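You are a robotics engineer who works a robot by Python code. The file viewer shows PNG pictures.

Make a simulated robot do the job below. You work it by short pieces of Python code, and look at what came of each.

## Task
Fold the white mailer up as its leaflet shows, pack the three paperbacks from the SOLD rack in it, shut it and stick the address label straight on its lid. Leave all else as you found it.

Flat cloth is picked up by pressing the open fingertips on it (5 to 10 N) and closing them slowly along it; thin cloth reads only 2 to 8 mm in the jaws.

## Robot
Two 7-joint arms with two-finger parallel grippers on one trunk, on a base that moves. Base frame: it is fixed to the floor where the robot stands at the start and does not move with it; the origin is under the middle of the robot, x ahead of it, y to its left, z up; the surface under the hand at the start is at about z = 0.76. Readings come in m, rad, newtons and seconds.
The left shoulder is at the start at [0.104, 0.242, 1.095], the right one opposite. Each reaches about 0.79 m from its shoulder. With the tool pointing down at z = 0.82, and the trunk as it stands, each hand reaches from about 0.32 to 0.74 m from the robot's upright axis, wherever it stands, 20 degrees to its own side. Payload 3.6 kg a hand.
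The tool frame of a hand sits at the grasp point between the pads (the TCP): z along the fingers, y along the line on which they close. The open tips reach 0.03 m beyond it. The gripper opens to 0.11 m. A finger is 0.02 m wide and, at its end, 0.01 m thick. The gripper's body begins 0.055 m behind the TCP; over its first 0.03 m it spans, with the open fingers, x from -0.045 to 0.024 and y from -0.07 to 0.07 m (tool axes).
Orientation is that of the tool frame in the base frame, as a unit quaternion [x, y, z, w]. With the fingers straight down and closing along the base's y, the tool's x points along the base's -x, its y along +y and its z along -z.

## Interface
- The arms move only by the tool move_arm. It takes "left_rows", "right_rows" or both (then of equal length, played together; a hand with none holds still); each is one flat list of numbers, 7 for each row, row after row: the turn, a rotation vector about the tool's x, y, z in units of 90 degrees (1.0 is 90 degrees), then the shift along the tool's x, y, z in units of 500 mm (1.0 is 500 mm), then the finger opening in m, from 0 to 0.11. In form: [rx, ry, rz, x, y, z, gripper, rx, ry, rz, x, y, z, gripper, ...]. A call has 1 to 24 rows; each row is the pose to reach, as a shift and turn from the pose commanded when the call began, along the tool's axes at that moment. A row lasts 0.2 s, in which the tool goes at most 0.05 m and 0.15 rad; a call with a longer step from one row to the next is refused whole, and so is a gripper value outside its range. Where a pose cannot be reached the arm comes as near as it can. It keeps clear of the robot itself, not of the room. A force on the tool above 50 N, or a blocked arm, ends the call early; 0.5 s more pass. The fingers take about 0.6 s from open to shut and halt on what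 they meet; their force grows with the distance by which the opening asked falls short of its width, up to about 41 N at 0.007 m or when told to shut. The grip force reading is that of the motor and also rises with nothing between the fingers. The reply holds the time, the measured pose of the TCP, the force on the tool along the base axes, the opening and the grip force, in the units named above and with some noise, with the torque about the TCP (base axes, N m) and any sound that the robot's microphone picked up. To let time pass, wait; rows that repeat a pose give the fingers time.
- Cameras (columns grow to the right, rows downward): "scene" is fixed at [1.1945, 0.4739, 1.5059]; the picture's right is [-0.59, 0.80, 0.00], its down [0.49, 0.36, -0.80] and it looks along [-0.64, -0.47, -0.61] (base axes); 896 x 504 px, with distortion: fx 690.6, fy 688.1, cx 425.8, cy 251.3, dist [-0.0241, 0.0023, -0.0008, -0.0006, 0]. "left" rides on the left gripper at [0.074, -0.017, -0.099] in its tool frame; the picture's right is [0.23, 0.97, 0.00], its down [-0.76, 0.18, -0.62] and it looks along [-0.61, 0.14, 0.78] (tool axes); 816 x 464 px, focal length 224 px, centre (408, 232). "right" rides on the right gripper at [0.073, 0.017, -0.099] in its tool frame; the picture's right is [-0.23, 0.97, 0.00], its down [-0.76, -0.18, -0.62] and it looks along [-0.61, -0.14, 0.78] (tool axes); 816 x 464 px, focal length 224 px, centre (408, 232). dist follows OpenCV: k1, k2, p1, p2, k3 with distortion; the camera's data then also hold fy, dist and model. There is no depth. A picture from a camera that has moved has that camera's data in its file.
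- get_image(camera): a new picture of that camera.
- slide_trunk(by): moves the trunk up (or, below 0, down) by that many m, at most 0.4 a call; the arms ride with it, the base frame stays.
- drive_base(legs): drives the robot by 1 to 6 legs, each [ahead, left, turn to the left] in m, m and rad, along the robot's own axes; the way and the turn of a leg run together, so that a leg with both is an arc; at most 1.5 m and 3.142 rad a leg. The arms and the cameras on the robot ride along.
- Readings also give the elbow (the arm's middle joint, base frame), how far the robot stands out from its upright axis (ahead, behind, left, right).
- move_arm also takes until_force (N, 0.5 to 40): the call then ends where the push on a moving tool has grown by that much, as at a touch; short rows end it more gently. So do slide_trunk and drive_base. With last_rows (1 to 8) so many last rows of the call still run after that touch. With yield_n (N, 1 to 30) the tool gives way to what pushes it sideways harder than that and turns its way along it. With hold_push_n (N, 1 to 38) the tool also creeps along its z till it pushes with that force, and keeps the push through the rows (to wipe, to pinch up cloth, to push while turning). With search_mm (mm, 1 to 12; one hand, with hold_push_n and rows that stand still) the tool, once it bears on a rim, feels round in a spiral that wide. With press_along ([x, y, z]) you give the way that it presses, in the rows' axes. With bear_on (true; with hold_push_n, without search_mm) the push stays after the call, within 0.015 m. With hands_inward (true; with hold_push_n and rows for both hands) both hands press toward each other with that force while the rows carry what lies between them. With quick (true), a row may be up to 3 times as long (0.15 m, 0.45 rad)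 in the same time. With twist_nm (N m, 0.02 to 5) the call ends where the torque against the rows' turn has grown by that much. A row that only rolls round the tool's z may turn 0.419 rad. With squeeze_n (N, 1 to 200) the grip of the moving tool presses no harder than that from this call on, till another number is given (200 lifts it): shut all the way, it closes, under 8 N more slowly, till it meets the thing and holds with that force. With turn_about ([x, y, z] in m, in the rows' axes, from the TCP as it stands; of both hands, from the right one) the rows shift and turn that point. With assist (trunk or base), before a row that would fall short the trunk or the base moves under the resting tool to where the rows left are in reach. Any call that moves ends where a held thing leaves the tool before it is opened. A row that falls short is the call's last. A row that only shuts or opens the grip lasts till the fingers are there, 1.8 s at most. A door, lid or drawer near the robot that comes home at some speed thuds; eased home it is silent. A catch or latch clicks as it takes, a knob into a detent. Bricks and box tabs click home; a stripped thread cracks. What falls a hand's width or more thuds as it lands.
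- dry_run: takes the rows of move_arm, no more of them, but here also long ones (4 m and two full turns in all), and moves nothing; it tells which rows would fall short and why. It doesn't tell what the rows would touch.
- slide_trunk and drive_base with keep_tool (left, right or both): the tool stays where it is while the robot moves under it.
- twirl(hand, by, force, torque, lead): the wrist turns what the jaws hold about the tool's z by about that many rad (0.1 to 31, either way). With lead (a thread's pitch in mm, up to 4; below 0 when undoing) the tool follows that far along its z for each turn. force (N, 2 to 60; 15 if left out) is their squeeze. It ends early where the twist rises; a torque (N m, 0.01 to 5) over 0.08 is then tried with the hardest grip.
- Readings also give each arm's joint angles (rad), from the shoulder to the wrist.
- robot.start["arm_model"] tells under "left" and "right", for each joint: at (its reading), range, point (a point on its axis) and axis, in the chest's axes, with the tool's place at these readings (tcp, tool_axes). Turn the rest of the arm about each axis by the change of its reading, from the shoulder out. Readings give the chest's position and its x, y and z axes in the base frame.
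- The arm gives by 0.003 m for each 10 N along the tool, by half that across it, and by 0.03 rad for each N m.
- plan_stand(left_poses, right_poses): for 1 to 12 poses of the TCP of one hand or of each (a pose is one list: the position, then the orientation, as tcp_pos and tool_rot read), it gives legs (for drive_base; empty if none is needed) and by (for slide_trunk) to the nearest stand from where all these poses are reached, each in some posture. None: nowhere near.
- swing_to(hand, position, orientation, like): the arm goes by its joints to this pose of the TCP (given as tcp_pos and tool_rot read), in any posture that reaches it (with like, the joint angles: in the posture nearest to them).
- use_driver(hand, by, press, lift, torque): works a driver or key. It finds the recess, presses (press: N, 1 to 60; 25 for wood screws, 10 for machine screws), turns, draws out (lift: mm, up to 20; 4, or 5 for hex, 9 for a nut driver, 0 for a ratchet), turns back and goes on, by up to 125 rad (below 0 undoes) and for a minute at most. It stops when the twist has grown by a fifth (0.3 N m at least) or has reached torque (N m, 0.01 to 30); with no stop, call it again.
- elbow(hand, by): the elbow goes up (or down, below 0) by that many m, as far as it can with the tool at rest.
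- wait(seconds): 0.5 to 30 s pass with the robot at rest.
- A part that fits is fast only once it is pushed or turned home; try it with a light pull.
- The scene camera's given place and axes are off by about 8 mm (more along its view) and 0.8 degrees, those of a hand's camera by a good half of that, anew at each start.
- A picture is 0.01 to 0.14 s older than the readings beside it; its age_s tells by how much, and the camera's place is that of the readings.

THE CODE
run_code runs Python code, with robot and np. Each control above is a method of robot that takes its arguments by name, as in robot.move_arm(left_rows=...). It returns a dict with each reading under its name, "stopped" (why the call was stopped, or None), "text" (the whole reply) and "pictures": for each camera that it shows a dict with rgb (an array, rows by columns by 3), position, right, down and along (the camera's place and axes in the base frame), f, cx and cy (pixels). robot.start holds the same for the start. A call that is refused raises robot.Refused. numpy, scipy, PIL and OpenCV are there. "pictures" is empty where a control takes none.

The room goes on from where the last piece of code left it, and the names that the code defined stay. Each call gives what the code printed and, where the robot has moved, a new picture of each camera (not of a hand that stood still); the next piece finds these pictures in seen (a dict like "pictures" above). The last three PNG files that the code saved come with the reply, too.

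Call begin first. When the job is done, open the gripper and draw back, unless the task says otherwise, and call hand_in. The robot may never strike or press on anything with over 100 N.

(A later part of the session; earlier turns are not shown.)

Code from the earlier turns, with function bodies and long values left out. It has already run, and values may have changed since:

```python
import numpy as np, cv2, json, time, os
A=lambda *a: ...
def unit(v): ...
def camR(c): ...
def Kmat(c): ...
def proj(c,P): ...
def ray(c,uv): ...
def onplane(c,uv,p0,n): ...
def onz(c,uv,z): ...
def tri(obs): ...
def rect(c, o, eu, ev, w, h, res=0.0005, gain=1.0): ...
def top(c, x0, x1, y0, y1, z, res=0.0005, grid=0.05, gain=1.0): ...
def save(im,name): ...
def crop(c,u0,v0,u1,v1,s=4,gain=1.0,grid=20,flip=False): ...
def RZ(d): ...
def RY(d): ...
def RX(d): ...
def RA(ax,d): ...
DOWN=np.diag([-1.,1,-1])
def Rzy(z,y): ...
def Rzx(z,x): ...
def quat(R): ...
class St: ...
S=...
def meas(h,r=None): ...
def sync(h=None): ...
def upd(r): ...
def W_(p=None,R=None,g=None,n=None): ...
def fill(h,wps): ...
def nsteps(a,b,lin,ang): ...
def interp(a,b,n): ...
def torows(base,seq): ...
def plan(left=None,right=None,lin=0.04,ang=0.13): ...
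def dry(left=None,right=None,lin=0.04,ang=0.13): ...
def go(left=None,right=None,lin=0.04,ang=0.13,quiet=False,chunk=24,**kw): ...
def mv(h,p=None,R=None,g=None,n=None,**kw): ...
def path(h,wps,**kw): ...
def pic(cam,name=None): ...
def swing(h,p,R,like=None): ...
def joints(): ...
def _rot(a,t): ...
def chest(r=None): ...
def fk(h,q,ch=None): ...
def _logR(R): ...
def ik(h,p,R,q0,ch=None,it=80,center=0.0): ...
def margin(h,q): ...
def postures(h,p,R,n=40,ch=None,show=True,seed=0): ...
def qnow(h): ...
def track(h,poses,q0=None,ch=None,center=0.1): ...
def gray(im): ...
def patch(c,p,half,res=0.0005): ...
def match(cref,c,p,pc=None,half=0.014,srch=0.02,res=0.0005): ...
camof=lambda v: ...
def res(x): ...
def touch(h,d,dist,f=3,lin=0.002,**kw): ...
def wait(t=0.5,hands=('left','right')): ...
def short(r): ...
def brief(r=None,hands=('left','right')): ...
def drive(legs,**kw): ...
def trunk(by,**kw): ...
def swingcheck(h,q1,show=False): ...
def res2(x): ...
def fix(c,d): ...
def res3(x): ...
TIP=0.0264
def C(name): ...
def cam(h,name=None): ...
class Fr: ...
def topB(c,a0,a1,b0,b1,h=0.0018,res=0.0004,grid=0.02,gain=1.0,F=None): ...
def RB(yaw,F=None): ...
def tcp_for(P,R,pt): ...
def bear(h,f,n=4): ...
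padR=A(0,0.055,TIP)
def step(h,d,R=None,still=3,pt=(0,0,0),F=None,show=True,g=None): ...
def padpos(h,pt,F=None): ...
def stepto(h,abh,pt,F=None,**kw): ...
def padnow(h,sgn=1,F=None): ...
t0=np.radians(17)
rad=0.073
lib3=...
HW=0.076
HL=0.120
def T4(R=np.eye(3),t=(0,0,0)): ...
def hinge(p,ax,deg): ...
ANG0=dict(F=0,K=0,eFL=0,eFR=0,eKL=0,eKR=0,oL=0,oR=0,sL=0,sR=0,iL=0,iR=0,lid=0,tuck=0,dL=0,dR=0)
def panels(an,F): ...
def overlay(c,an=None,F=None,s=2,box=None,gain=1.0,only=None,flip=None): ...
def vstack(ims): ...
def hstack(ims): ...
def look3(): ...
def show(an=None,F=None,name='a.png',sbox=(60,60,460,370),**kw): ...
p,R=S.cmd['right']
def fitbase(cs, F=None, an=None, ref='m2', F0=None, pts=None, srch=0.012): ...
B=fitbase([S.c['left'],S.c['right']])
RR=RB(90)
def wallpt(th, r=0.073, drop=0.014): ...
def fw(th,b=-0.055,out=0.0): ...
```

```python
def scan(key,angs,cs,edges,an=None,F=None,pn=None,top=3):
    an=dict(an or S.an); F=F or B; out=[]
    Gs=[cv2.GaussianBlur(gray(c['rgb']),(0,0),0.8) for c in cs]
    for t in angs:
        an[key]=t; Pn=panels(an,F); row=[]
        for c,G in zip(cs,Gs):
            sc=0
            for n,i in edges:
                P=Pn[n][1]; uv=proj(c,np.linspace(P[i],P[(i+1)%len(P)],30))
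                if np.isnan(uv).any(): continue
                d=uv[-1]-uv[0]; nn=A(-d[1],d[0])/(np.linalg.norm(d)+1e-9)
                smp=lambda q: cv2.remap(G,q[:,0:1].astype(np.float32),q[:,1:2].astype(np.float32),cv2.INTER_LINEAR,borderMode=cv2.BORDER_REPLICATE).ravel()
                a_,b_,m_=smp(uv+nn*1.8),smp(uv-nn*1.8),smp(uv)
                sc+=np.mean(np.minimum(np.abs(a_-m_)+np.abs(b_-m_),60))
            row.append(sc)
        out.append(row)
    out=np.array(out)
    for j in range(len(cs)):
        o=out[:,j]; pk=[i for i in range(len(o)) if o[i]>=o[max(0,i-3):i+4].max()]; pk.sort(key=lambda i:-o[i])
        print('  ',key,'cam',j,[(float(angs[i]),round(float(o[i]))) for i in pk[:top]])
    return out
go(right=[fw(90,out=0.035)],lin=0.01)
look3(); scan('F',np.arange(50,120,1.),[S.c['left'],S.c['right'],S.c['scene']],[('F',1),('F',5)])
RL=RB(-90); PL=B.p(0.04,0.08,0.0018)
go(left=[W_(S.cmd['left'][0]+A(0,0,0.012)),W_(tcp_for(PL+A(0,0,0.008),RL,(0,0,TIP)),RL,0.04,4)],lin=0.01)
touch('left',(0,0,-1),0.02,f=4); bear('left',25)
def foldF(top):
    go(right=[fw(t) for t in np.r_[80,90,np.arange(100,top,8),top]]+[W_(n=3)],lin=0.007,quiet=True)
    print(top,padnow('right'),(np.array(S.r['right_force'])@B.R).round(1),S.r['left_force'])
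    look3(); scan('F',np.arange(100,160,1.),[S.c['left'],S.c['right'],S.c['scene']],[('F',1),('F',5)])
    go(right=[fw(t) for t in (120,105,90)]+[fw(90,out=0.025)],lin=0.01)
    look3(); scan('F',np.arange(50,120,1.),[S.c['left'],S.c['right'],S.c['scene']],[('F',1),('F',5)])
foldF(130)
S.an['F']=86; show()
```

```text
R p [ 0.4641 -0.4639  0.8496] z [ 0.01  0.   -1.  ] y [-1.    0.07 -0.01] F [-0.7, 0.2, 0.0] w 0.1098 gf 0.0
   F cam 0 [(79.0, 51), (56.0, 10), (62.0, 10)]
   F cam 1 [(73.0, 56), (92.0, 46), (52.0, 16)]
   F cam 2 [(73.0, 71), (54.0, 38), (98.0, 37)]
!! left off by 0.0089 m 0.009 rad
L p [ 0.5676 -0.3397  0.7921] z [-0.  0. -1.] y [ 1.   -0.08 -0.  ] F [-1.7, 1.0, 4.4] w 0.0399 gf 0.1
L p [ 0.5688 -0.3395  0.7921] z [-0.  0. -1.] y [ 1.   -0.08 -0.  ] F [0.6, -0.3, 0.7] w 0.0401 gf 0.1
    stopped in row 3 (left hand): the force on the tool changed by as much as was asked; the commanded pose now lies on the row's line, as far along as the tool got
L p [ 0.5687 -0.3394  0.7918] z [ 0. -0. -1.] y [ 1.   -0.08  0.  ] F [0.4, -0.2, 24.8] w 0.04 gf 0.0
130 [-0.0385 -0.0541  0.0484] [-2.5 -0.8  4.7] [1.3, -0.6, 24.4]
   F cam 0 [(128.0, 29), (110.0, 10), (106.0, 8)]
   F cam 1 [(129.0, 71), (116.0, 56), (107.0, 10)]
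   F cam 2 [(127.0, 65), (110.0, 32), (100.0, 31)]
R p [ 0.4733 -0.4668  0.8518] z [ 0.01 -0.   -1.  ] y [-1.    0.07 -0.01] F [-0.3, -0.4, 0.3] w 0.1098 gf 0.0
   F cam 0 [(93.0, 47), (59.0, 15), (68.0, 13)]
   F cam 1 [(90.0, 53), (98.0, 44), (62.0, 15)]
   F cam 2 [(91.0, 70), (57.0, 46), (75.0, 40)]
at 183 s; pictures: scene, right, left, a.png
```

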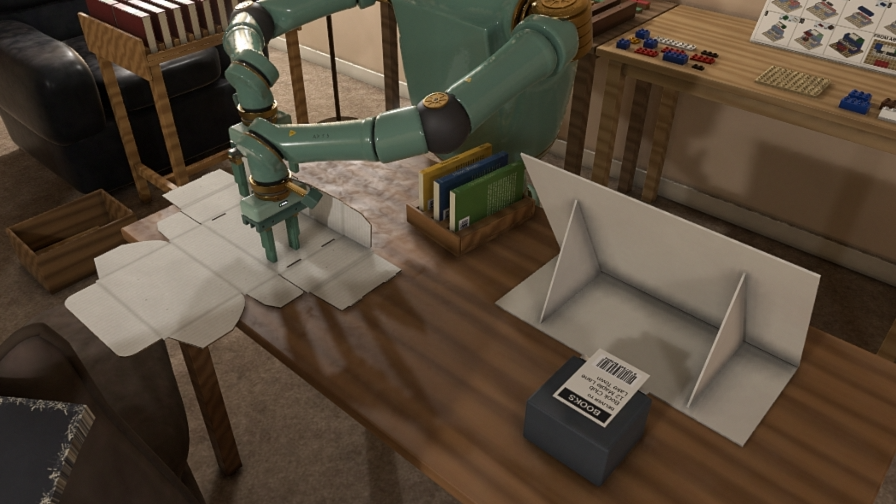

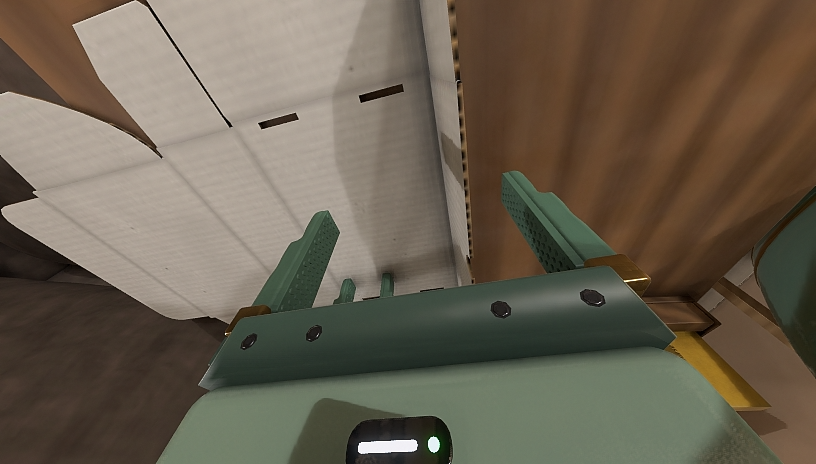

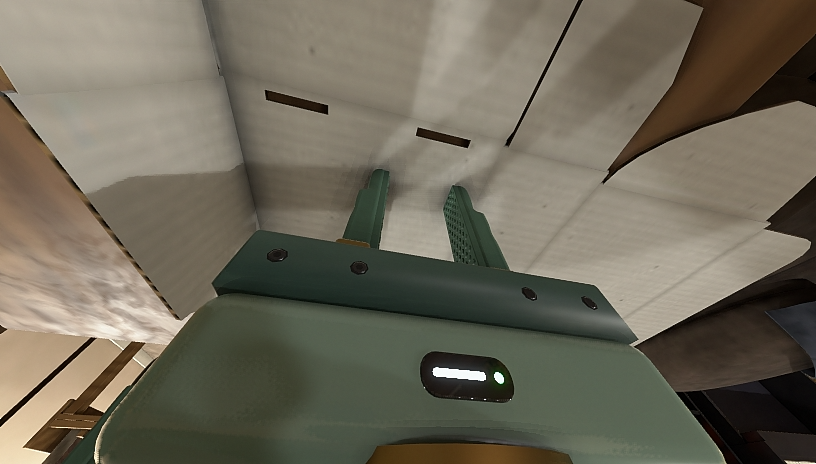

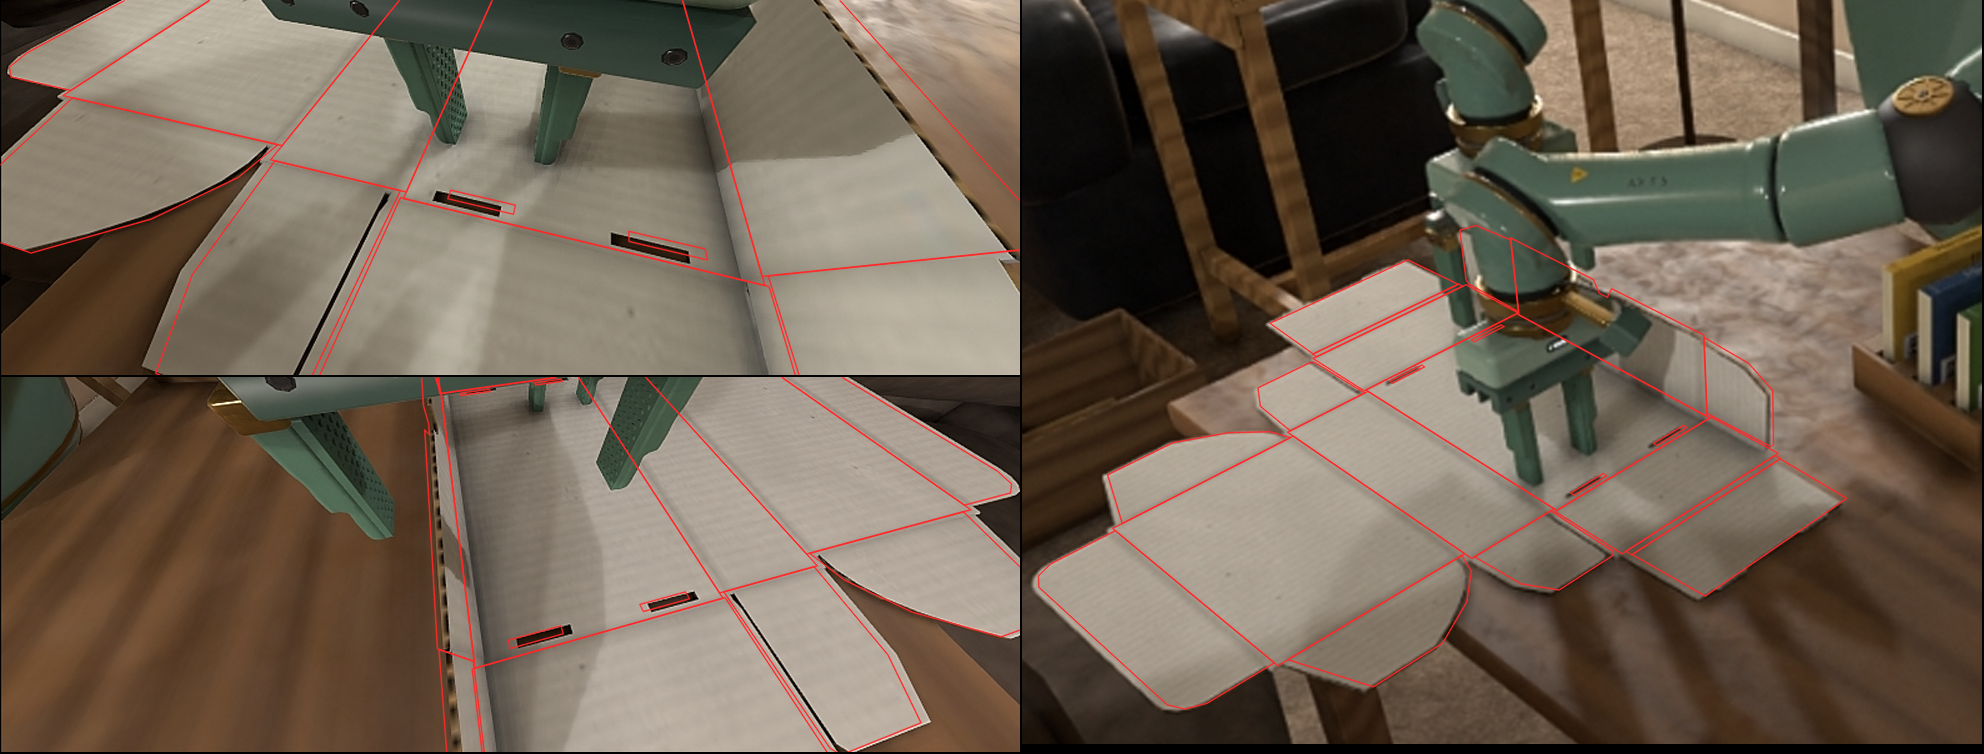

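```python
def bear(h,f,n=4):
    p,R=S.cmd[h]
    r=upd(robot.move_arm(**{h+'_rows':torows((p,R),[(p,R,S.g[h])]*n)},hold_push_n=f,bear_on=True)); sync(h)
    pm,Rm=S.cmd[h]; S.cmd[h]=(pm+Rm[:,2]*0.0003*f,Rm); brief(r,(h,)); return r
def lift(h,d=0.015,dirn=None):
    p,R=S.cmd[h]; v=-R[:,2] if dirn is None else unit(dirn); pm,_=meas(h)
    d+=max(0,(pm-p)@v)
    r=upd(robot.move_arm(**{h+'_rows':torows((p,R),interp((p,R,S.g[h]),(p+v*d,R,S.g[h]),max(2,int(d/0.012)+1)))})); sync(h); return r
B=fitbase([S.c['left'],S.c['right']])
scan('F',np.arange(50,120,0.5),[S.c['left'],S.c['right'],S.c['scene']],[('F',1),('F',5)])
S.an['F']=87; show()
```

```text
slot (-0.04, 0.1137) [7.2 2.8] 0.97
  slot (0.04, 0.1137) [6.8 2.4] 0.97
  slot (-0.04, -0.1137) [ 4.  -0.8] 0.94
  slot (0.04, -0.1137) [ 4.8 -1.2] 0.97
base [ 0.5281 -0.4144  0.7646] -4.771721699846675
   F cam 0 [(87.5, 48), (89.5, 46), (55.0, 14)]
   F cam 1 [(86.0, 55), (93.5, 45), (53.5, 15)]
   F cam 2 [(85.0, 69), (53.0, 42), (55.0, 42)]
at 183 s; pictures: a.png
```

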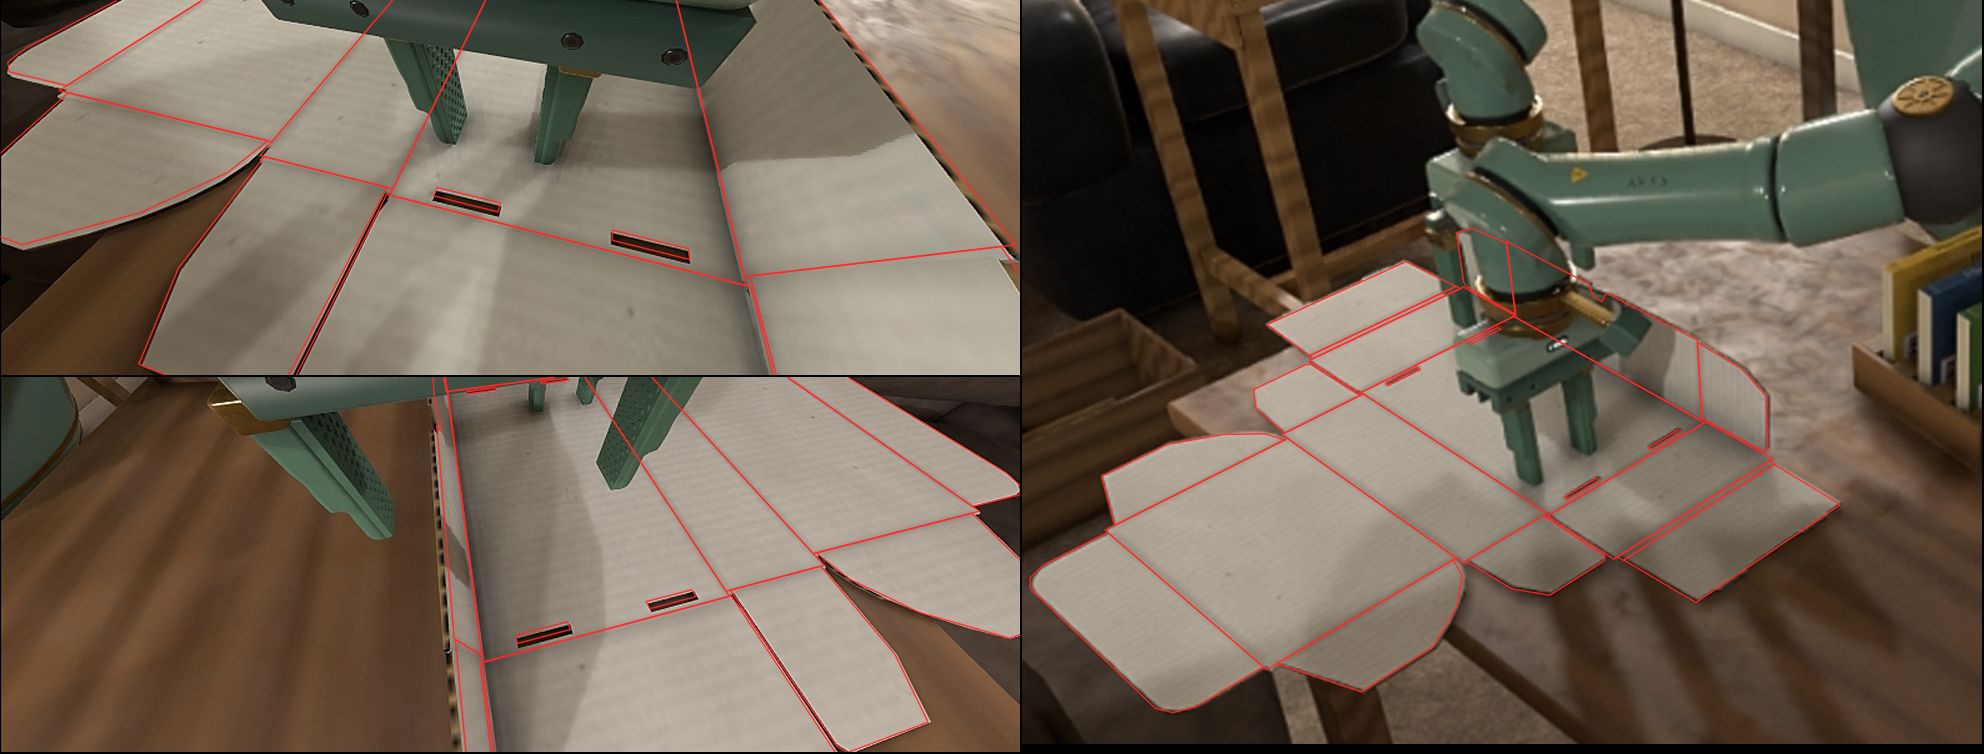

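```python
RR=RB(90)
foldF(129)
lib4=r'''
def handboxes(h,w):
    sy=0.017 if h=='right' else -0.017; Bx={}
    for s,n in ((1,'+'),(-1,'-')):
        Bx['tip'+n]=(A(0,s*(w/2+.005),.0132),A(.01,.005,.0132))
        Bx['fin'+n]=(A(0,s*(w/2+.0085),-.0275),A(.0105,.0085,.0275))
    Bx['rail']=(A(0,0,-.066),A(.024,.07,.011)); Bx['motor']=(A(-.03,0,-.078),A(.015,.022,.023))
    Bx['body']=(A(0,0,-.093),A(.032,.066,.018)); Bx['wrist']=(A(0,0,-.15),A(.04,.04,.04))
    Bx['cam']=(A(.082,sy,-.108),A(.02,.016,.02)); Bx['brk']=(A(.055,sy*.6,-.125),A(.025,.012,.012))
    return Bx
def polypts(P,d=0.006):
    out=[np.linspace(P[i],P[(i+1)%len(P)],max(2,int(np.linalg.norm(P[i]-P[(i+1)%len(P)])/d*1.5)+1)) for i in range(len(P))]
    E=np.vstack(out); c=P.mean(0); m=max(1,int(np.linalg.norm(E-c,axis=1).max()/d/1.5))
    return np.vstack([E]+[c+(E[::2]-c)*k/m for k in range(m)])
def boxpts(an,F): return {n:polypts(P) for n,(T,P) in panels(an,F).items() if not n.startswith('slot')}
def cuboid(c,half,deg=0,d=0.012):
    ax=[np.linspace(-h,h,max(2,int(2*h/d)+1)) for h in half]; G=np.stack(np.meshgrid(*ax,indexing='ij'),-1).reshape(-1,3)
    G=G[(np.abs(np.abs(G)-half)<1e-9).any(1)]; return G@RZ(deg).T+c
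ENV=dict(leaf=polypts(np.array([[.27,.066,.765],[.316,.485,.765],[.46,.47,1.03],[.412,.05,1.03]]),0.012),
         leafbase=cuboid(A(.38,.28,.767),A(.11,.215,.002),-6.4),
         rack=cuboid(A(.275,-.125,.785),A(.105,.08,.02),-13),books=cuboid(A(.275,-.125,.83),A(.092,.055,.06),-13),
         block=cuboid(A(.61,.29,.80),A(.06,.06,.04),-6))
TAB=Fr(0.1112,-0.6095,-5.0)
def tabdist(P):
    q=(P-TAB.o)@TAB.R; lo=A(0,0,-.025); hi=A(.572,1.25,0); d=np.maximum(lo-q,q-hi)
    return np.linalg.norm(np.maximum(d,0),axis=1)+np.minimum(d.max(1),0)
def sdbox(Q,c,hf):
    d=np.abs(Q-c)-hf; return np.linalg.norm(np.maximum(d,0),axis=1)+np.minimum(d.max(1),0)
_CORN=np.array([[i,j,k] for i in(-1,0,1) for j in(-1,-.5,0,.5,1) for k in(-1,0,1)],float)
def handpts(h,p,R,w): return {n:(c+_CORN*hf)@R.T+p for n,(c,hf) in handboxes(h,w).items()}
def segd(Q,a,b):
    t=np.clip((Q-a)@(b-a)/((b-a)@(b-a)),0,1); return np.linalg.norm(Q-a-t[:,None]*(b-a),axis=1)
def clear(h,p,R,w,obs,q=None,ch=None,lim=0.015):
    out={}
    for on,Pn in obs.items():
        Q=(Pn-p)@R
        if np.linalg.norm(Q-A(0,0,-.08),axis=1).min()<0.16+lim:
            for bn,(c,hf) in handboxes(h,w).items():
                d=sdbox(Q,c,hf).min()
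                if d<lim: out[(bn,on)]=d
    for bn,Pn in handpts(h,p,R,w).items():
        d=tabdist(Pn).min()
        if d<lim: out[(bn,'table')]=d
    if q is not None:
        pts=fk(h,q,ch)[2]
        for ln,a,b,r in (('upper',pts[1],pts[3],.06),('fore',pts[3],pts[5],.055)):
            for on,Pn in obs.items():
                d=segd(Pn,a,b).min()-r
                if d<lim+0.01: out[(ln,on)]=d
            d=tabdist(np.linspace(a,b,12)).min()-r
            if d<lim+0.01: out[(ln,'table')]=d
    return out
def armpts(h,p,R,w,q=None,ch=None):
    P=np.vstack(list(handpts(h,p,R,w).values()))
    if q is not None:
        pts=fk(h,q,ch)[2]; sp=np.array([unit(v) for v in _CORN if np.linalg.norm(v)>0])[::2]*0.052
        P=np.vstack([P]+[c+sp for c in np.linspace(pts[3],pts[5],8)])
    return P
def check(h,seq,ans=None,F=None,other=True,q0=None,ch=None,lim=0.012,skip=(),extra=None,verbose=True):
    # seq: (p,R,w); ans: one set of angles, or one for each pose
    F=F or B; ans=S.an if ans is None else ans
    w_,mm,qs=track(h,seq,q0,ch); res={}; base=dict(ENV); base.update(extra or {})
    if other is True:
        o='left' if h=='right' else 'right'; base['other']=armpts(o,*S.cmd[o],S.g[o],qnow(o))
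    elif other is not None and other is not False: base['other']=other
    bp=boxpts(ans,F) if isinstance(ans,dict) else None
    for i,((p,R,w),q) in enumerate(zip(seq,qs)):
        obs=dict(base); obs.update(bp or boxpts(ans[i],F))
        for k,d in clear(h,p,R,w,obs,q,ch,lim).items():
            if k[1] in skip or k in skip: continue
            if k not in res or d<res[k][0]: res[k]=(d,i)
    if verbose: print(h,'ik %.3f margin %.2f |'%(w_,mm),', '.join('%s/%s %.0f@%d'%(k[0],k[1],d*1000,i) for k,(d,i) in sorted(res.items(),key=lambda t:t[1][0])[:12]))
    return w_,mm,res,qs
def chk(h,wps,lin=0.02,**kw): return check(h,plan(**{h:wps},lin=lin)[h],**kw)
'''
open('lib4.py','w').write(lib4); exec(lib4)
# the rack and books, from two earlier views
c1=C('m1'); c2=C('r0')
save(hstack([top(C('r0'),0.12,0.44,-0.28,0.02,0.80,0.0005,0.02),top(C('l3'),0.12,0.44,-0.28,0.02,0.80,0.0005,0.02),top(C('m1'),0.12,0.44,-0.28,0.02,0.80,0.0005,0.02)]),'a.png')
```

```text
129 [-0.0379 -0.0541  0.0489] [-3.9  0.7  2.7] [0.2, -1.0, 25.3]
   F cam 0 [(130.0, 29), (124.0, 16), (106.0, 11)]
   F cam 1 [(128.0, 69), (114.0, 51), (105.0, 10)]
   F cam 2 [(128.0, 68), (122.0, 54), (107.0, 31)]
R p [ 0.4791 -0.4655  0.8499] z [ 0.01  0.   -1.  ] y [-1.    0.08 -0.01] F [-0.7, -0.3, -0.1] w 0.1098 gf 0.1
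   F cam 0 [(95.0, 41), (55.0, 12), (51.0, 12)]
   F cam 1 [(90.0, 57), (63.0, 15), (78.0, 12)]
   F cam 2 [(88.0, 70), (56.0, 41), (119.0, 32)]
at 188 s; pictures: scene, right, a.png
```

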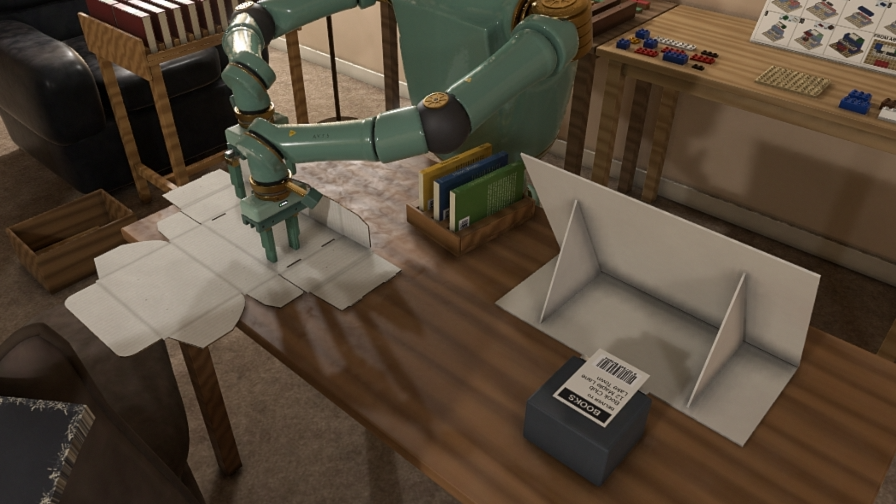

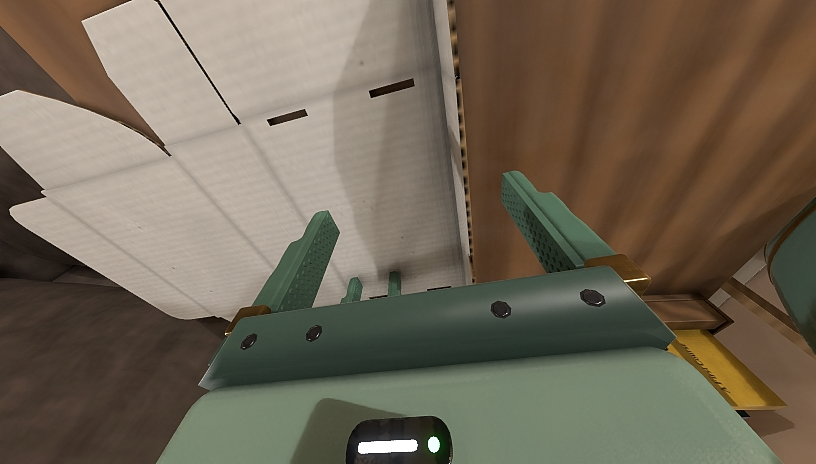

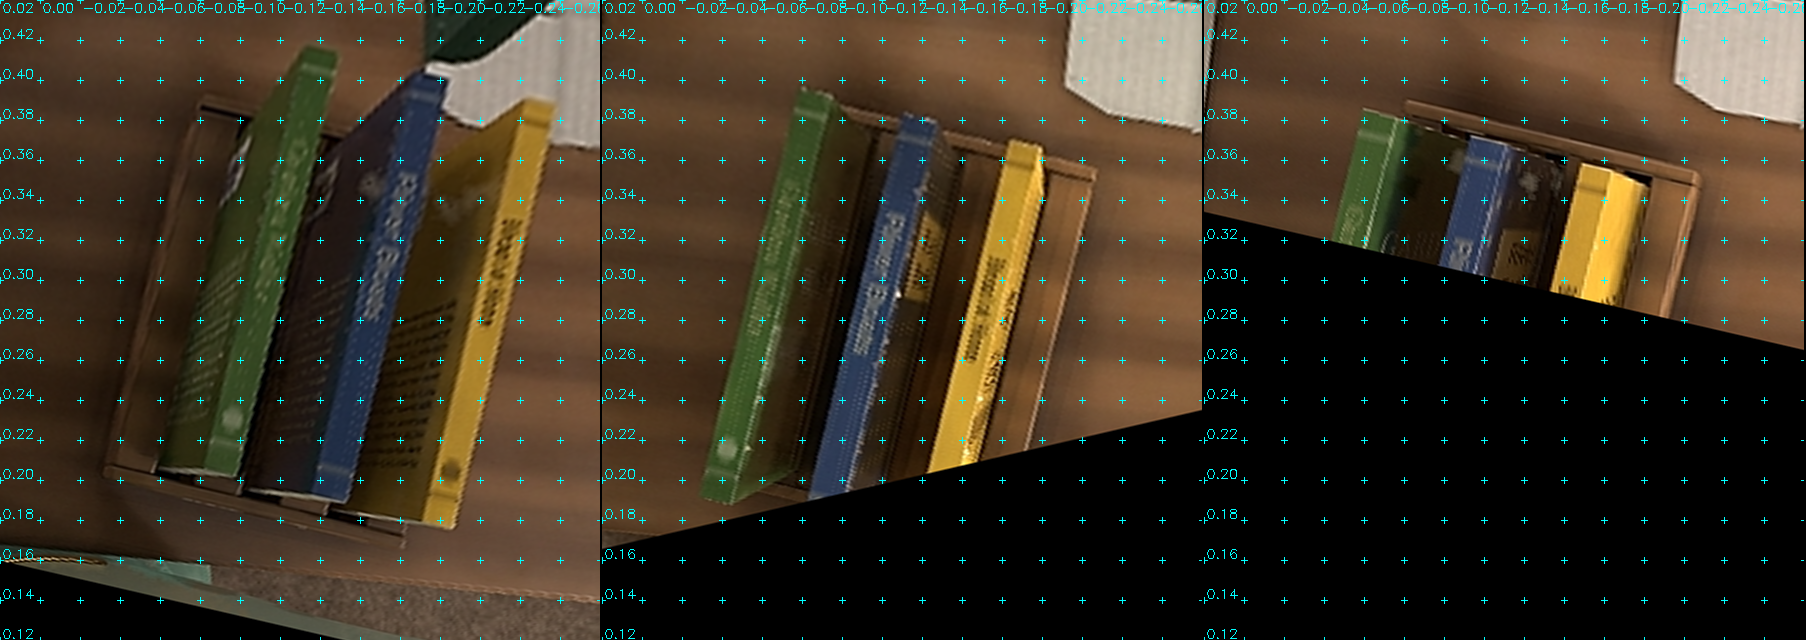

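```python
ENV['rack']=cuboid(A(.279,-.131,.783),A(.097,.078,.019),-14); ENV['books']=cuboid(A(.279,-.131,.825),A(.088,.055,.056),-14)
B=fitbase([S.c['left'],S.c['right']]); scan('F',np.arange(70,110,0.5),[S.c['left'],S.c['right'],S.c['scene']],[('F',1),('F',5)])
S.an['F']=89
def backpose(F,th,r=0.135,dl=20,yaw=0,depth=0.03,gap=0.0):
    t=np.radians(th); rad=A(np.cos(t),0,np.sin(t)); nb=A(np.sin(t),0,-np.cos(t))
    z=RZ(yaw)@A(0,np.cos(np.radians(dl)),-np.sin(np.radians(dl))); R=Rzx(z,A(0,0,1))
    ext=0.01*(abs(R[:,0]@nb)+abs(R[:,1]@nb))
    E=A(HW,-0.171,0.0009)+rad*r
    tip=E+z*depth
    tip=tip+nb*(ext+0.001+gap+max(0,-(z@nb))*depth)
    Rw=F.R@R
    return F.p(*tip)-Rw[:,2]*TIP,Rw,0.0
ths=[-6,0,15,30,45,60,75,90,105,118,130]
for deg,x,y in [(-35,0.47,-0.48),(-45,0.50,-0.46),(-45,0.46,-0.46),(-55,0.52,-0.44),(-55,0.52,-0.48),(-70,0.53,-0.46),(-90,0.53,-0.46)]:
    Fx=Fr(x,y,deg)
    for dl in (20,35):
        seq=[backpose(Fx,t,dl=dl) for t in ths]
        os_=postures('right',seq[0][0],seq[0][1],14,show=False)
        print(deg,x,y,dl,len(os_))
        for q in os_[:2]:
            print('    ',q.round(2),end=' '); check('right',seq,[dict(S.an,K=max(t,0)) for t in ths],Fx,other=None,q0=q,skip=('dR','lid'))
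```

```text
slot (-0.04, 0.1137) [-0.   1.6] 0.97
  slot (0.04, 0.1137) [-0.4  2. ] 0.97
  slot (-0.04, -0.1137) [-3.2 -2.4] 0.93
  slot (0.04, -0.1137) [-2.8 -2. ] 0.97
base [ 0.5265 -0.4144  0.7646] -5.358751182932996
   F cam 0 [(94.0, 45), (89.5, 11), (74.0, 10)]
   F cam 1 [(92.0, 57), (96.0, 46), (79.0, 12)]
   F cam 2 [(91.0, 72), (70.0, 33), (107.0, 29)]
-35 0.47 -0.48 20 0
-35 0.47 -0.48 35 0
-45 0.5 -0.46 20 5
     [ 0.88  0.54 -0.36  0.65 -1.55  1.38 -2.13] right ik 0.000 margin 0.38 | 
     [ 0.94  0.63 -0.7   0.65 -1.19  1.27 -2.16] right ik 0.000 margin 0.38 | 
-45 0.5 -0.46 35 3
     [ 0.91  0.66 -0.61  0.88 -1.62  1.21 -1.76] right ik 0.000 margin 0.33 | 
     [ 1.2   0.81 -1.39  0.88 -0.84  0.94 -1.88] right ik 0.000 margin 0.33 | 
-45 0.46 -0.46 20 5
     [ 0.67  0.62 -0.26  0.94 -1.55  1.33 -2.02] right ik 0.000 margin 0.27 | 
     [ 0.75  0.75 -0.6   0.94 -1.17  1.18 -2.05] right ik 0.000 margin 0.27 | 
-45 0.46 -0.46 35 4
     [ 0.73  0.76 -0.5   1.11 -1.65  1.18 -1.67] right ik 0.000 margin 0.21 | 
     [ 0.87  0.87 -0.85  1.11 -1.3   1.   -1.69] right ik 0.000 margin 0.21 | 
-55 0.52 -0.44 20 5
     [ 0.64  0.76 -0.57  1.16 -1.12  0.81 -1.79] right ik 0.000 margin 0.20 | 
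     [ 0.84  0.89 -1.02  1.16 -0.56  0.67 -2.02] right ik 0.000 margin 0.21 | 
-55 0.52 -0.44 35 4
     [ 0.82  0.89 -0.86  1.28 -1.38  0.71 -1.32] right ik 0.000 margin 0.17 | 
     [ 0.65  0.75 -0.48  1.28 -1.74  0.94 -1.31] right ik 0.000 margin 0.17 | 
-55 0.52 -0.48 20 5
     [ 0.62  0.59 -0.16  0.99 -1.59  1.17 -1.87] right ik 0.000 margin 0.27 | 
     [ 0.7   0.75 -0.54  0.99 -1.13  0.97 -1.92] right ik 0.000 margin 0.27 | 
-55 0.52 -0.48 35 4
     [ 0.7   0.75 -0.45  1.13 -1.69  1.04 -1.49] right ik 0.000 margin 0.23 | 
     [ 0.85  0.88 -0.84  1.13 -1.29  0.83 -1.51] right ik 0.000 margin 0.23 | 
-70 0.53 -0.46 20 5
     [ 0.39  1.   -0.65  1.56 -0.52  0.23 -1.85] right ik 0.000 margin 0.05 | 
     [ 0.3   0.92 -0.48  1.56 -0.97  0.3  -1.52] right ik 0.000 margin 0.05 | 
-70 0.53 -0.46 35 4
     [ 1.18  1.18 -1.64  1.66 -0.11 -0.03 -1.76] right ik 0.001 margin 0.02 | 
     [ 1.25  1.18 -1.73  1.66 -0.91 -0.05 -0.93] right ik 0.001 margin 0.02 | 
-90 0.53 -0.46 20 4
     [ 0.67  1.22 -1.43  2.01 -0.72 -0.9  -0.81] right ik 0.026 margin 0.02 | rail/table -11@1, body/table -10@1, wrist/table 8@0, fore/table 11@0
     [-0.12  0.87 -0.34  2.01 -0.54 -0.41 -1.67] right ik 0.026 margin 0.02 | rail/table -11@1, body/table -10@1, wrist/table 8@0, fore/table 11@0
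-90 0.53 -0.46 35 2
     [ 0.8   1.27 -1.43  2.1  -0.16 -0.79 -1.28] right ik 0.032 margin 0.02 | rail/table -11@0, body/table -9@0, wrist/table 9@0
     [ 0.15  1.12 -0.64  2.1   0.05 -0.7  -1.78] right ik 0.032 margin 0.02 | rail/table -11@0, body/table -9@0, wrist/table 9@0
at 188 s; pictures: none, as the robot has not moved
```

```python
def frames(F0,F1,n):
    return [Fr(*(F0.o[:2]+(F1.o[:2]-F0.o[:2])*k/n),F0.deg+(F1.deg-F0.deg)*k/n) for k in range(1,n+1)]
lift('left',0.02)
mv('left',S.cmd['left'][0]+A(0,0.02,0.10),g=0.11,lin=0.03)
mv('left',A(0.53,-0.22,0.97),RZ(-80)@DOWN)
def pinchpose(F,b=-0.035,h=0.066,g=0.0,yaw=90): return W_(F.p(-HW,b,h),RB(yaw,F),g)
B1=Fr(0.49,-0.47,-50)
wps=[pinchpose(B,h=0.085,g=0.05),pinchpose(B,g=0.03)]
chk('right',wps)
seq=[(w['p'],w['R'],0.002) for w in [pinchpose(f) for f in frames(B,B1,8)]]
check('right',seq,skip=('F',))
go(right=wps,lin=0.015)
mv('right',g=0.0,squeeze_n=15); wait(0.5,('right',))
```

```text
L p [ 0.5696 -0.3203  0.9014] z [-0.    0.01 -1.  ] y [ 1.   -0.08 -0.  ] F [-0.2, -0.4, 0.6] w 0.1101 gf 0.0
L p [ 0.5281 -0.2207  0.9675] z [ 0.01 -0.   -1.  ] y [0.98 0.17 0.01] F [-0.6, -0.2, -0.3] w 0.1101 gf 0.0
right ik 0.000 margin 0.79 | 
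right ik 0.000 margin 0.71 | 
R p [ 0.4503 -0.4421  0.8316] z [ 0.  0. -1.] y [-1.   0.1 -0. ] F [0.4, 0.2, -0.1] w 0.0302 gf 0.0
R p [ 0.4507 -0.4423  0.8312] z [-0.  0. -1.] y [-1.   0.1  0. ] F [-0.8, 0.3, -0.1] w 0.0026 gf 41.0
R p [ 0.4507 -0.4416  0.8315] z [-0.  0. -1.] y [-1.   0.1  0. ] F [-0.3, 0.8, -0.2] w 0.0025 gf 16.7
at 196 s; pictures: scene, right, left
```

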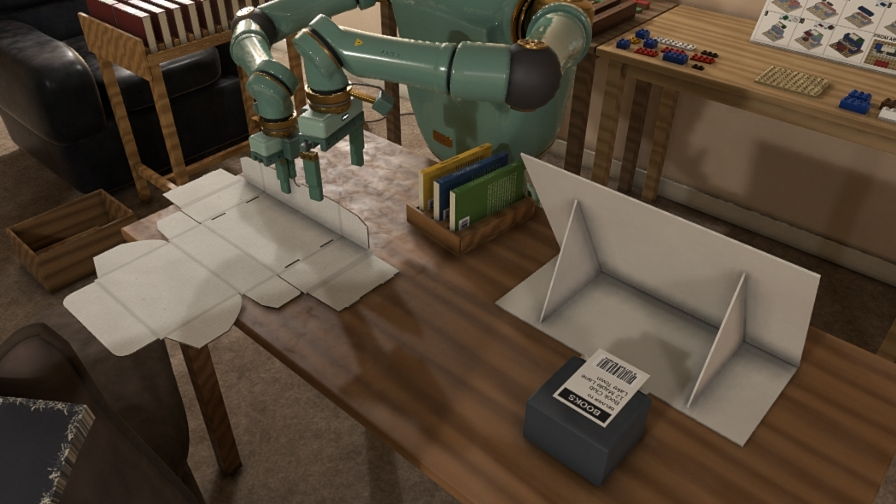

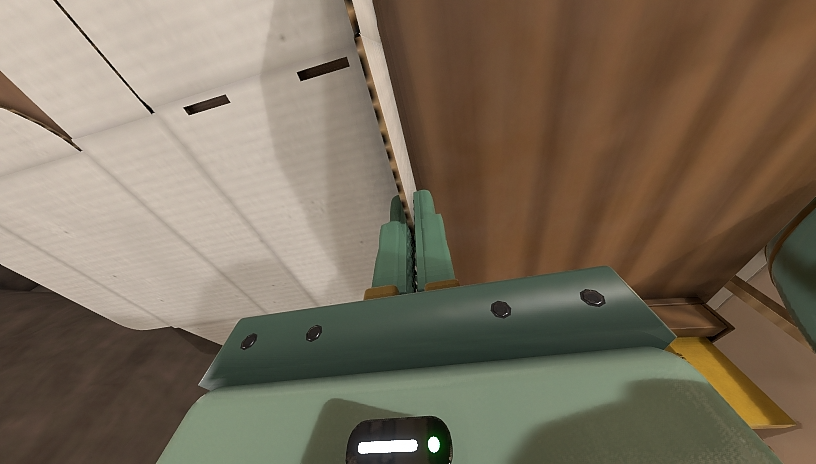

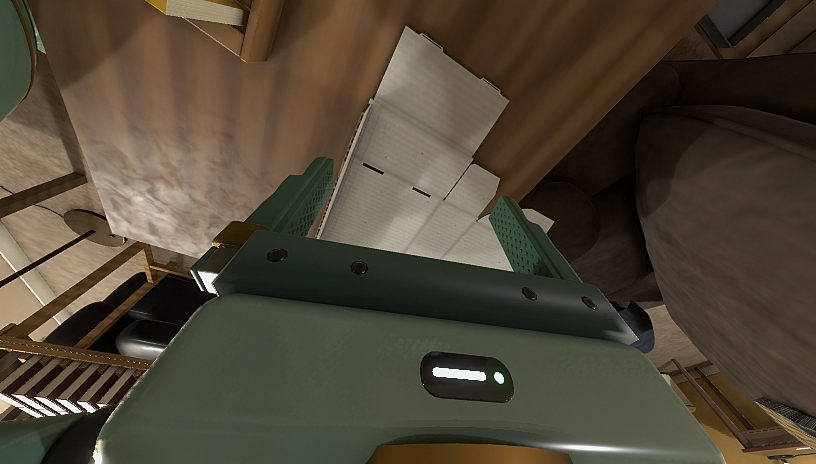

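```python
go(right=[pinchpose(f,h=0.0668) for f in frames(B,B1,16)]+[W_(n=2)],lin=0.01)
B=B1
mv('right',g=0.04,n=3,squeeze_n=200)
mv('right',S.cmd['right'][0]+A(0,0,0.06),lin=0.02)
mv('right',B.p(-0.02,-0.06,0.17),RB(90),g=0.11)
look3(); B=fitbase([S.c['left'],S.c['right']]); scan('F',np.arange(70,110,0.5),[S.c['left'],S.c['right'],S.c['scene']],[('F',1),('F',5)])
show()
```

```text
R p [ 0.4175 -0.4336  0.8303] z [-0.  0. -1.] y [-0.64  0.76  0.  ] F [-0.1, -0.2, 0.5] w 0.0025 gf 17.4
R p [ 0.4175 -0.4337  0.8298] z [ 0.    0.01 -1.  ] y [-0.64  0.76  0.01] F [0.3, 0.0, 0.6] w 0.0396 gf 0.0
R p [ 0.4175 -0.4347  0.8916] z [ 0.    0.01 -1.  ] y [-0.64  0.76  0.  ] F [-0.7, 0.2, 0.5] w 0.0396 gf 0.1
R p [ 0.4337 -0.4912  0.9354] z [ 0.    0.01 -1.  ] y [-0.65  0.76  0.01] F [-0.9, -0.5, -0.2] w 0.1097 gf 0.0
  slot (-0.04, 0.1137) [0.4 0.8] 0.93
  slot (0.04, 0.1137) [1.2 1.2] 0.95
  slot (-0.04, -0.1137) [1.2 0.4] 0.97
  slot (0.04, -0.1137) [2.  0.8] 0.97
base [ 0.4914 -0.4704  0.7646] -49.78964203854206
   F cam 0 [(88.5, 56), (101.5, 18), (105.0, 17)]
   F cam 1 [(90.5, 120), (98.0, 72), (105.5, 22)]
   F cam 2 [(91.5, 102), (70.0, 48), (78.0, 23)]
at 203 s; pictures: scene, right, a.png
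```

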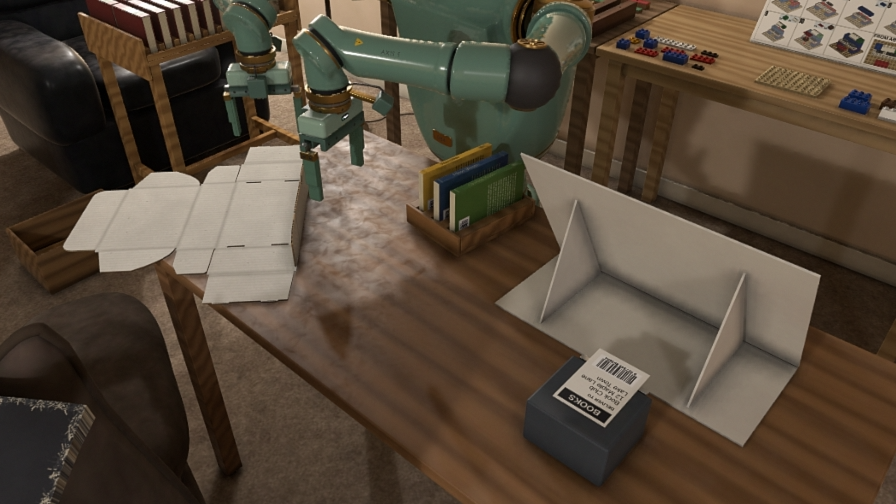

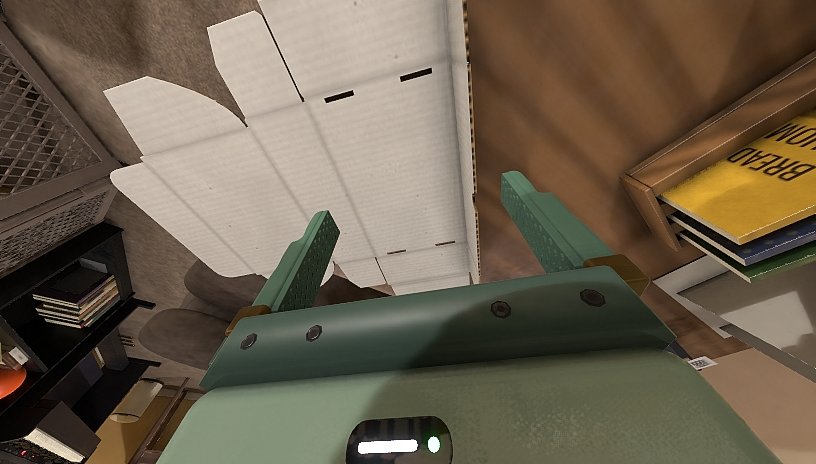

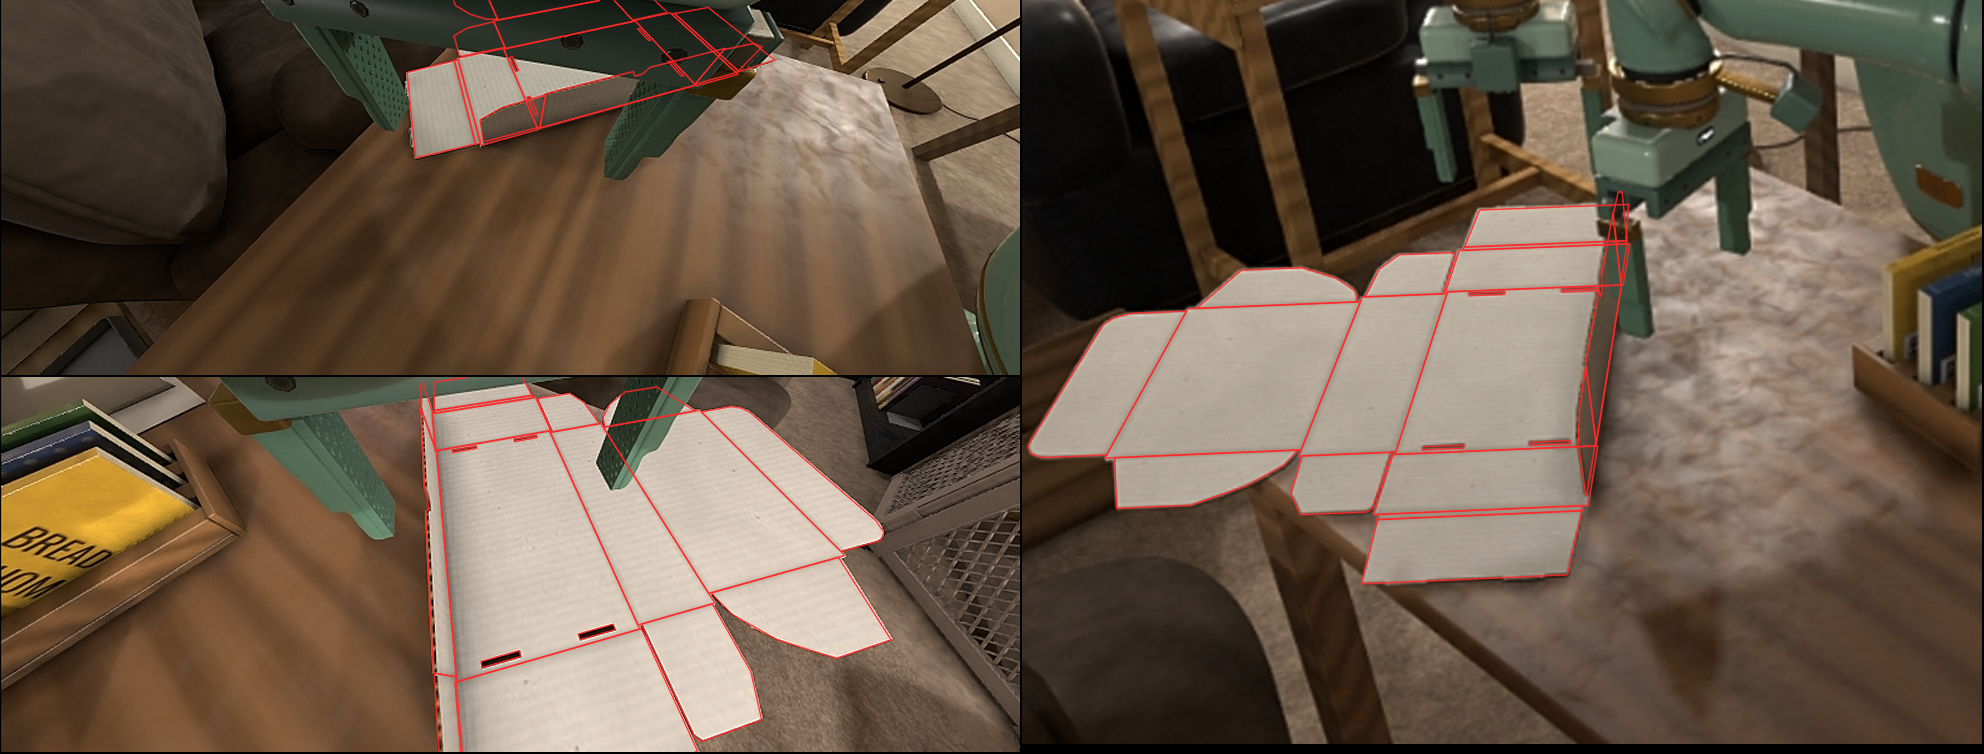

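```python
S.an['F']=90
ths=[-8,0,15,30,45,60,75,90,105,118,130]
for dl in (20,35,50):
    seq=[backpose(B,t,dl=dl) for t in ths]
    p0,R0,_=seq[0]
    pre=[W_(B.p(0.12,-0.22,0.16),R0,0.0),W_(p0+B.v(0,-0.06,0.05)),W_(p0+B.v(0,-0.06,0)),W_(p0)]
    s0=plan(right=pre)['right']
    print(dl); w,mm,res,qs=check('right',s0,skip=('dR',)); print(qs[-1].round(2))
    check('right',seq,[dict(S.an,K=max(t,0)) for t in ths],other=None,q0=qs[-1],skip=('dR','lid'))
RL=RB(0); PL=B.p(-0.015,0.02,0.0018)
wl=[W_(tcp_for(PL+A(0,0,0.11),RL,(0,0,TIP)),RL,0.06),W_(tcp_for(PL+A(0,0,0.008),RL,(0,0,TIP)),RL,0.06)]
w,mm,res,qs=chk('left',wl,other=None,skip=('base',)); print(qs[-1].round(2),fk('left',qs[-1])[2][3])
check('left',[(wl[1]['p'],RL,0.06)],dict(S.an,K=88,lid=8),other=None,skip=('base',),q0=qs[-1],lim=0.03)
```

```text
20
right ik 0.000 margin 0.24 | 
[ 0.65  0.43  0.15  0.93  1.99 -1.49  1.99]
right ik 0.000 margin 0.27 | 
35
right ik 0.000 margin 0.37 | 
[ 0.71  0.72 -0.42  1.1   2.05 -1.15  2.15]
right ik 0.013 margin 0.02 | 
50
right ik 0.000 margin 0.10 | 
[ 1.08  0.92 -1.14  1.18  2.1  -0.92  2.36]
right ik 0.033 margin 0.02 | 
left ik 0.000 margin 0.30 | tip+/table 10@17, tip-/table 10@17
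[ 1.49 -0.1  -1.46  0.99  1.81 -1.84  1.  ] [ 0.3917 -0.1775  1.0153]
left ik 0.000 margin 0.30 | tip+/table 10@0, tip-/table 10@0, fore/tuck 22@0, fore/lid 23@0
at 203 s; pictures: none, as the robot has not moved
```

```python
seq=[backpose(B,t,dl=20) for t in ths]; p0,R0,_=seq[0]
pre=[W_(B.p(0.12,-0.22,0.16),R0,0.0),W_(p0+B.v(0,-0.06,0.05)),W_(p0+B.v(0,-0.06,0))]
r=dry(right=pre)
if 'every row' in r['text']:
    go(right=pre,lin=0.03)
    go(left=wl[:1],lin=0.03); go(left=wl[1:],lin=0.015); touch('left',(0,0,-1),0.02,f=4); bear('left',25)
    go(right=[W_(p0)],lin=0.015); joints()
    look3(); show()
```

```text
dry: every row is in reach
R p [ 0.4555 -0.7758  0.7324] z [ 0.72  0.61 -0.33] y [ 0.65 -0.76 -0.  ] F [0.1, -0.2, 0.6] w 0.0002 gf 31.3
L p [ 0.4967 -0.4453  0.9034] z [-0. -0. -1.] y [ 0.76  0.65 -0.  ] F [0.7, 0.0, 0.0] w 0.0601 gf 0.0
L p [ 0.4964 -0.445   0.8025] z [-0. -0. -1.] y [ 0.76  0.65 -0.  ] F [0.8, -0.2, -0.3] w 0.0601 gf 0.0
L p [ 0.4976 -0.4464  0.7926] z [-0. -0. -1.] y [ 0.76  0.65 -0.  ] F [0.1, 0.8, 1.6] w 0.0601 gf 0.0
    stopped in row 6 (left hand): the force on the tool changed by as much as was asked; the commanded pose now lies on the row's line, as far along as the tool got
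L p [ 0.4975 -0.4463  0.7924] z [ 0. -0. -1.] y [0.76 0.65 0.  ] F [-0.4, 2.5, 24.3] w 0.0601 gf 0.0
R p [ 0.4998 -0.7372  0.7348] z [ 0.72  0.61 -0.34] y [ 0.65 -0.76 -0.  ] F [0.0, 0.3, 0.1] w 0.0002 gf 32.0
left [1.632, -0.113, -1.758, 0.976, 2.0, -1.597, 0.925] elbow [0.3976, -0.181, 1.0497]
right [0.7, 0.665, -0.394, 0.911, 2.436, -1.18, 1.791] elbow [0.1139, -0.7381, 0.8931]
base [-0.0303, -0.2732, -0.21] chest [0.0465, -0.2897, 1.1096] travel [-0.223, 0.54] out [0.642, 0.315, 0.301, 0.54]
at 219 s; pictures: scene, right, left, a.png
```

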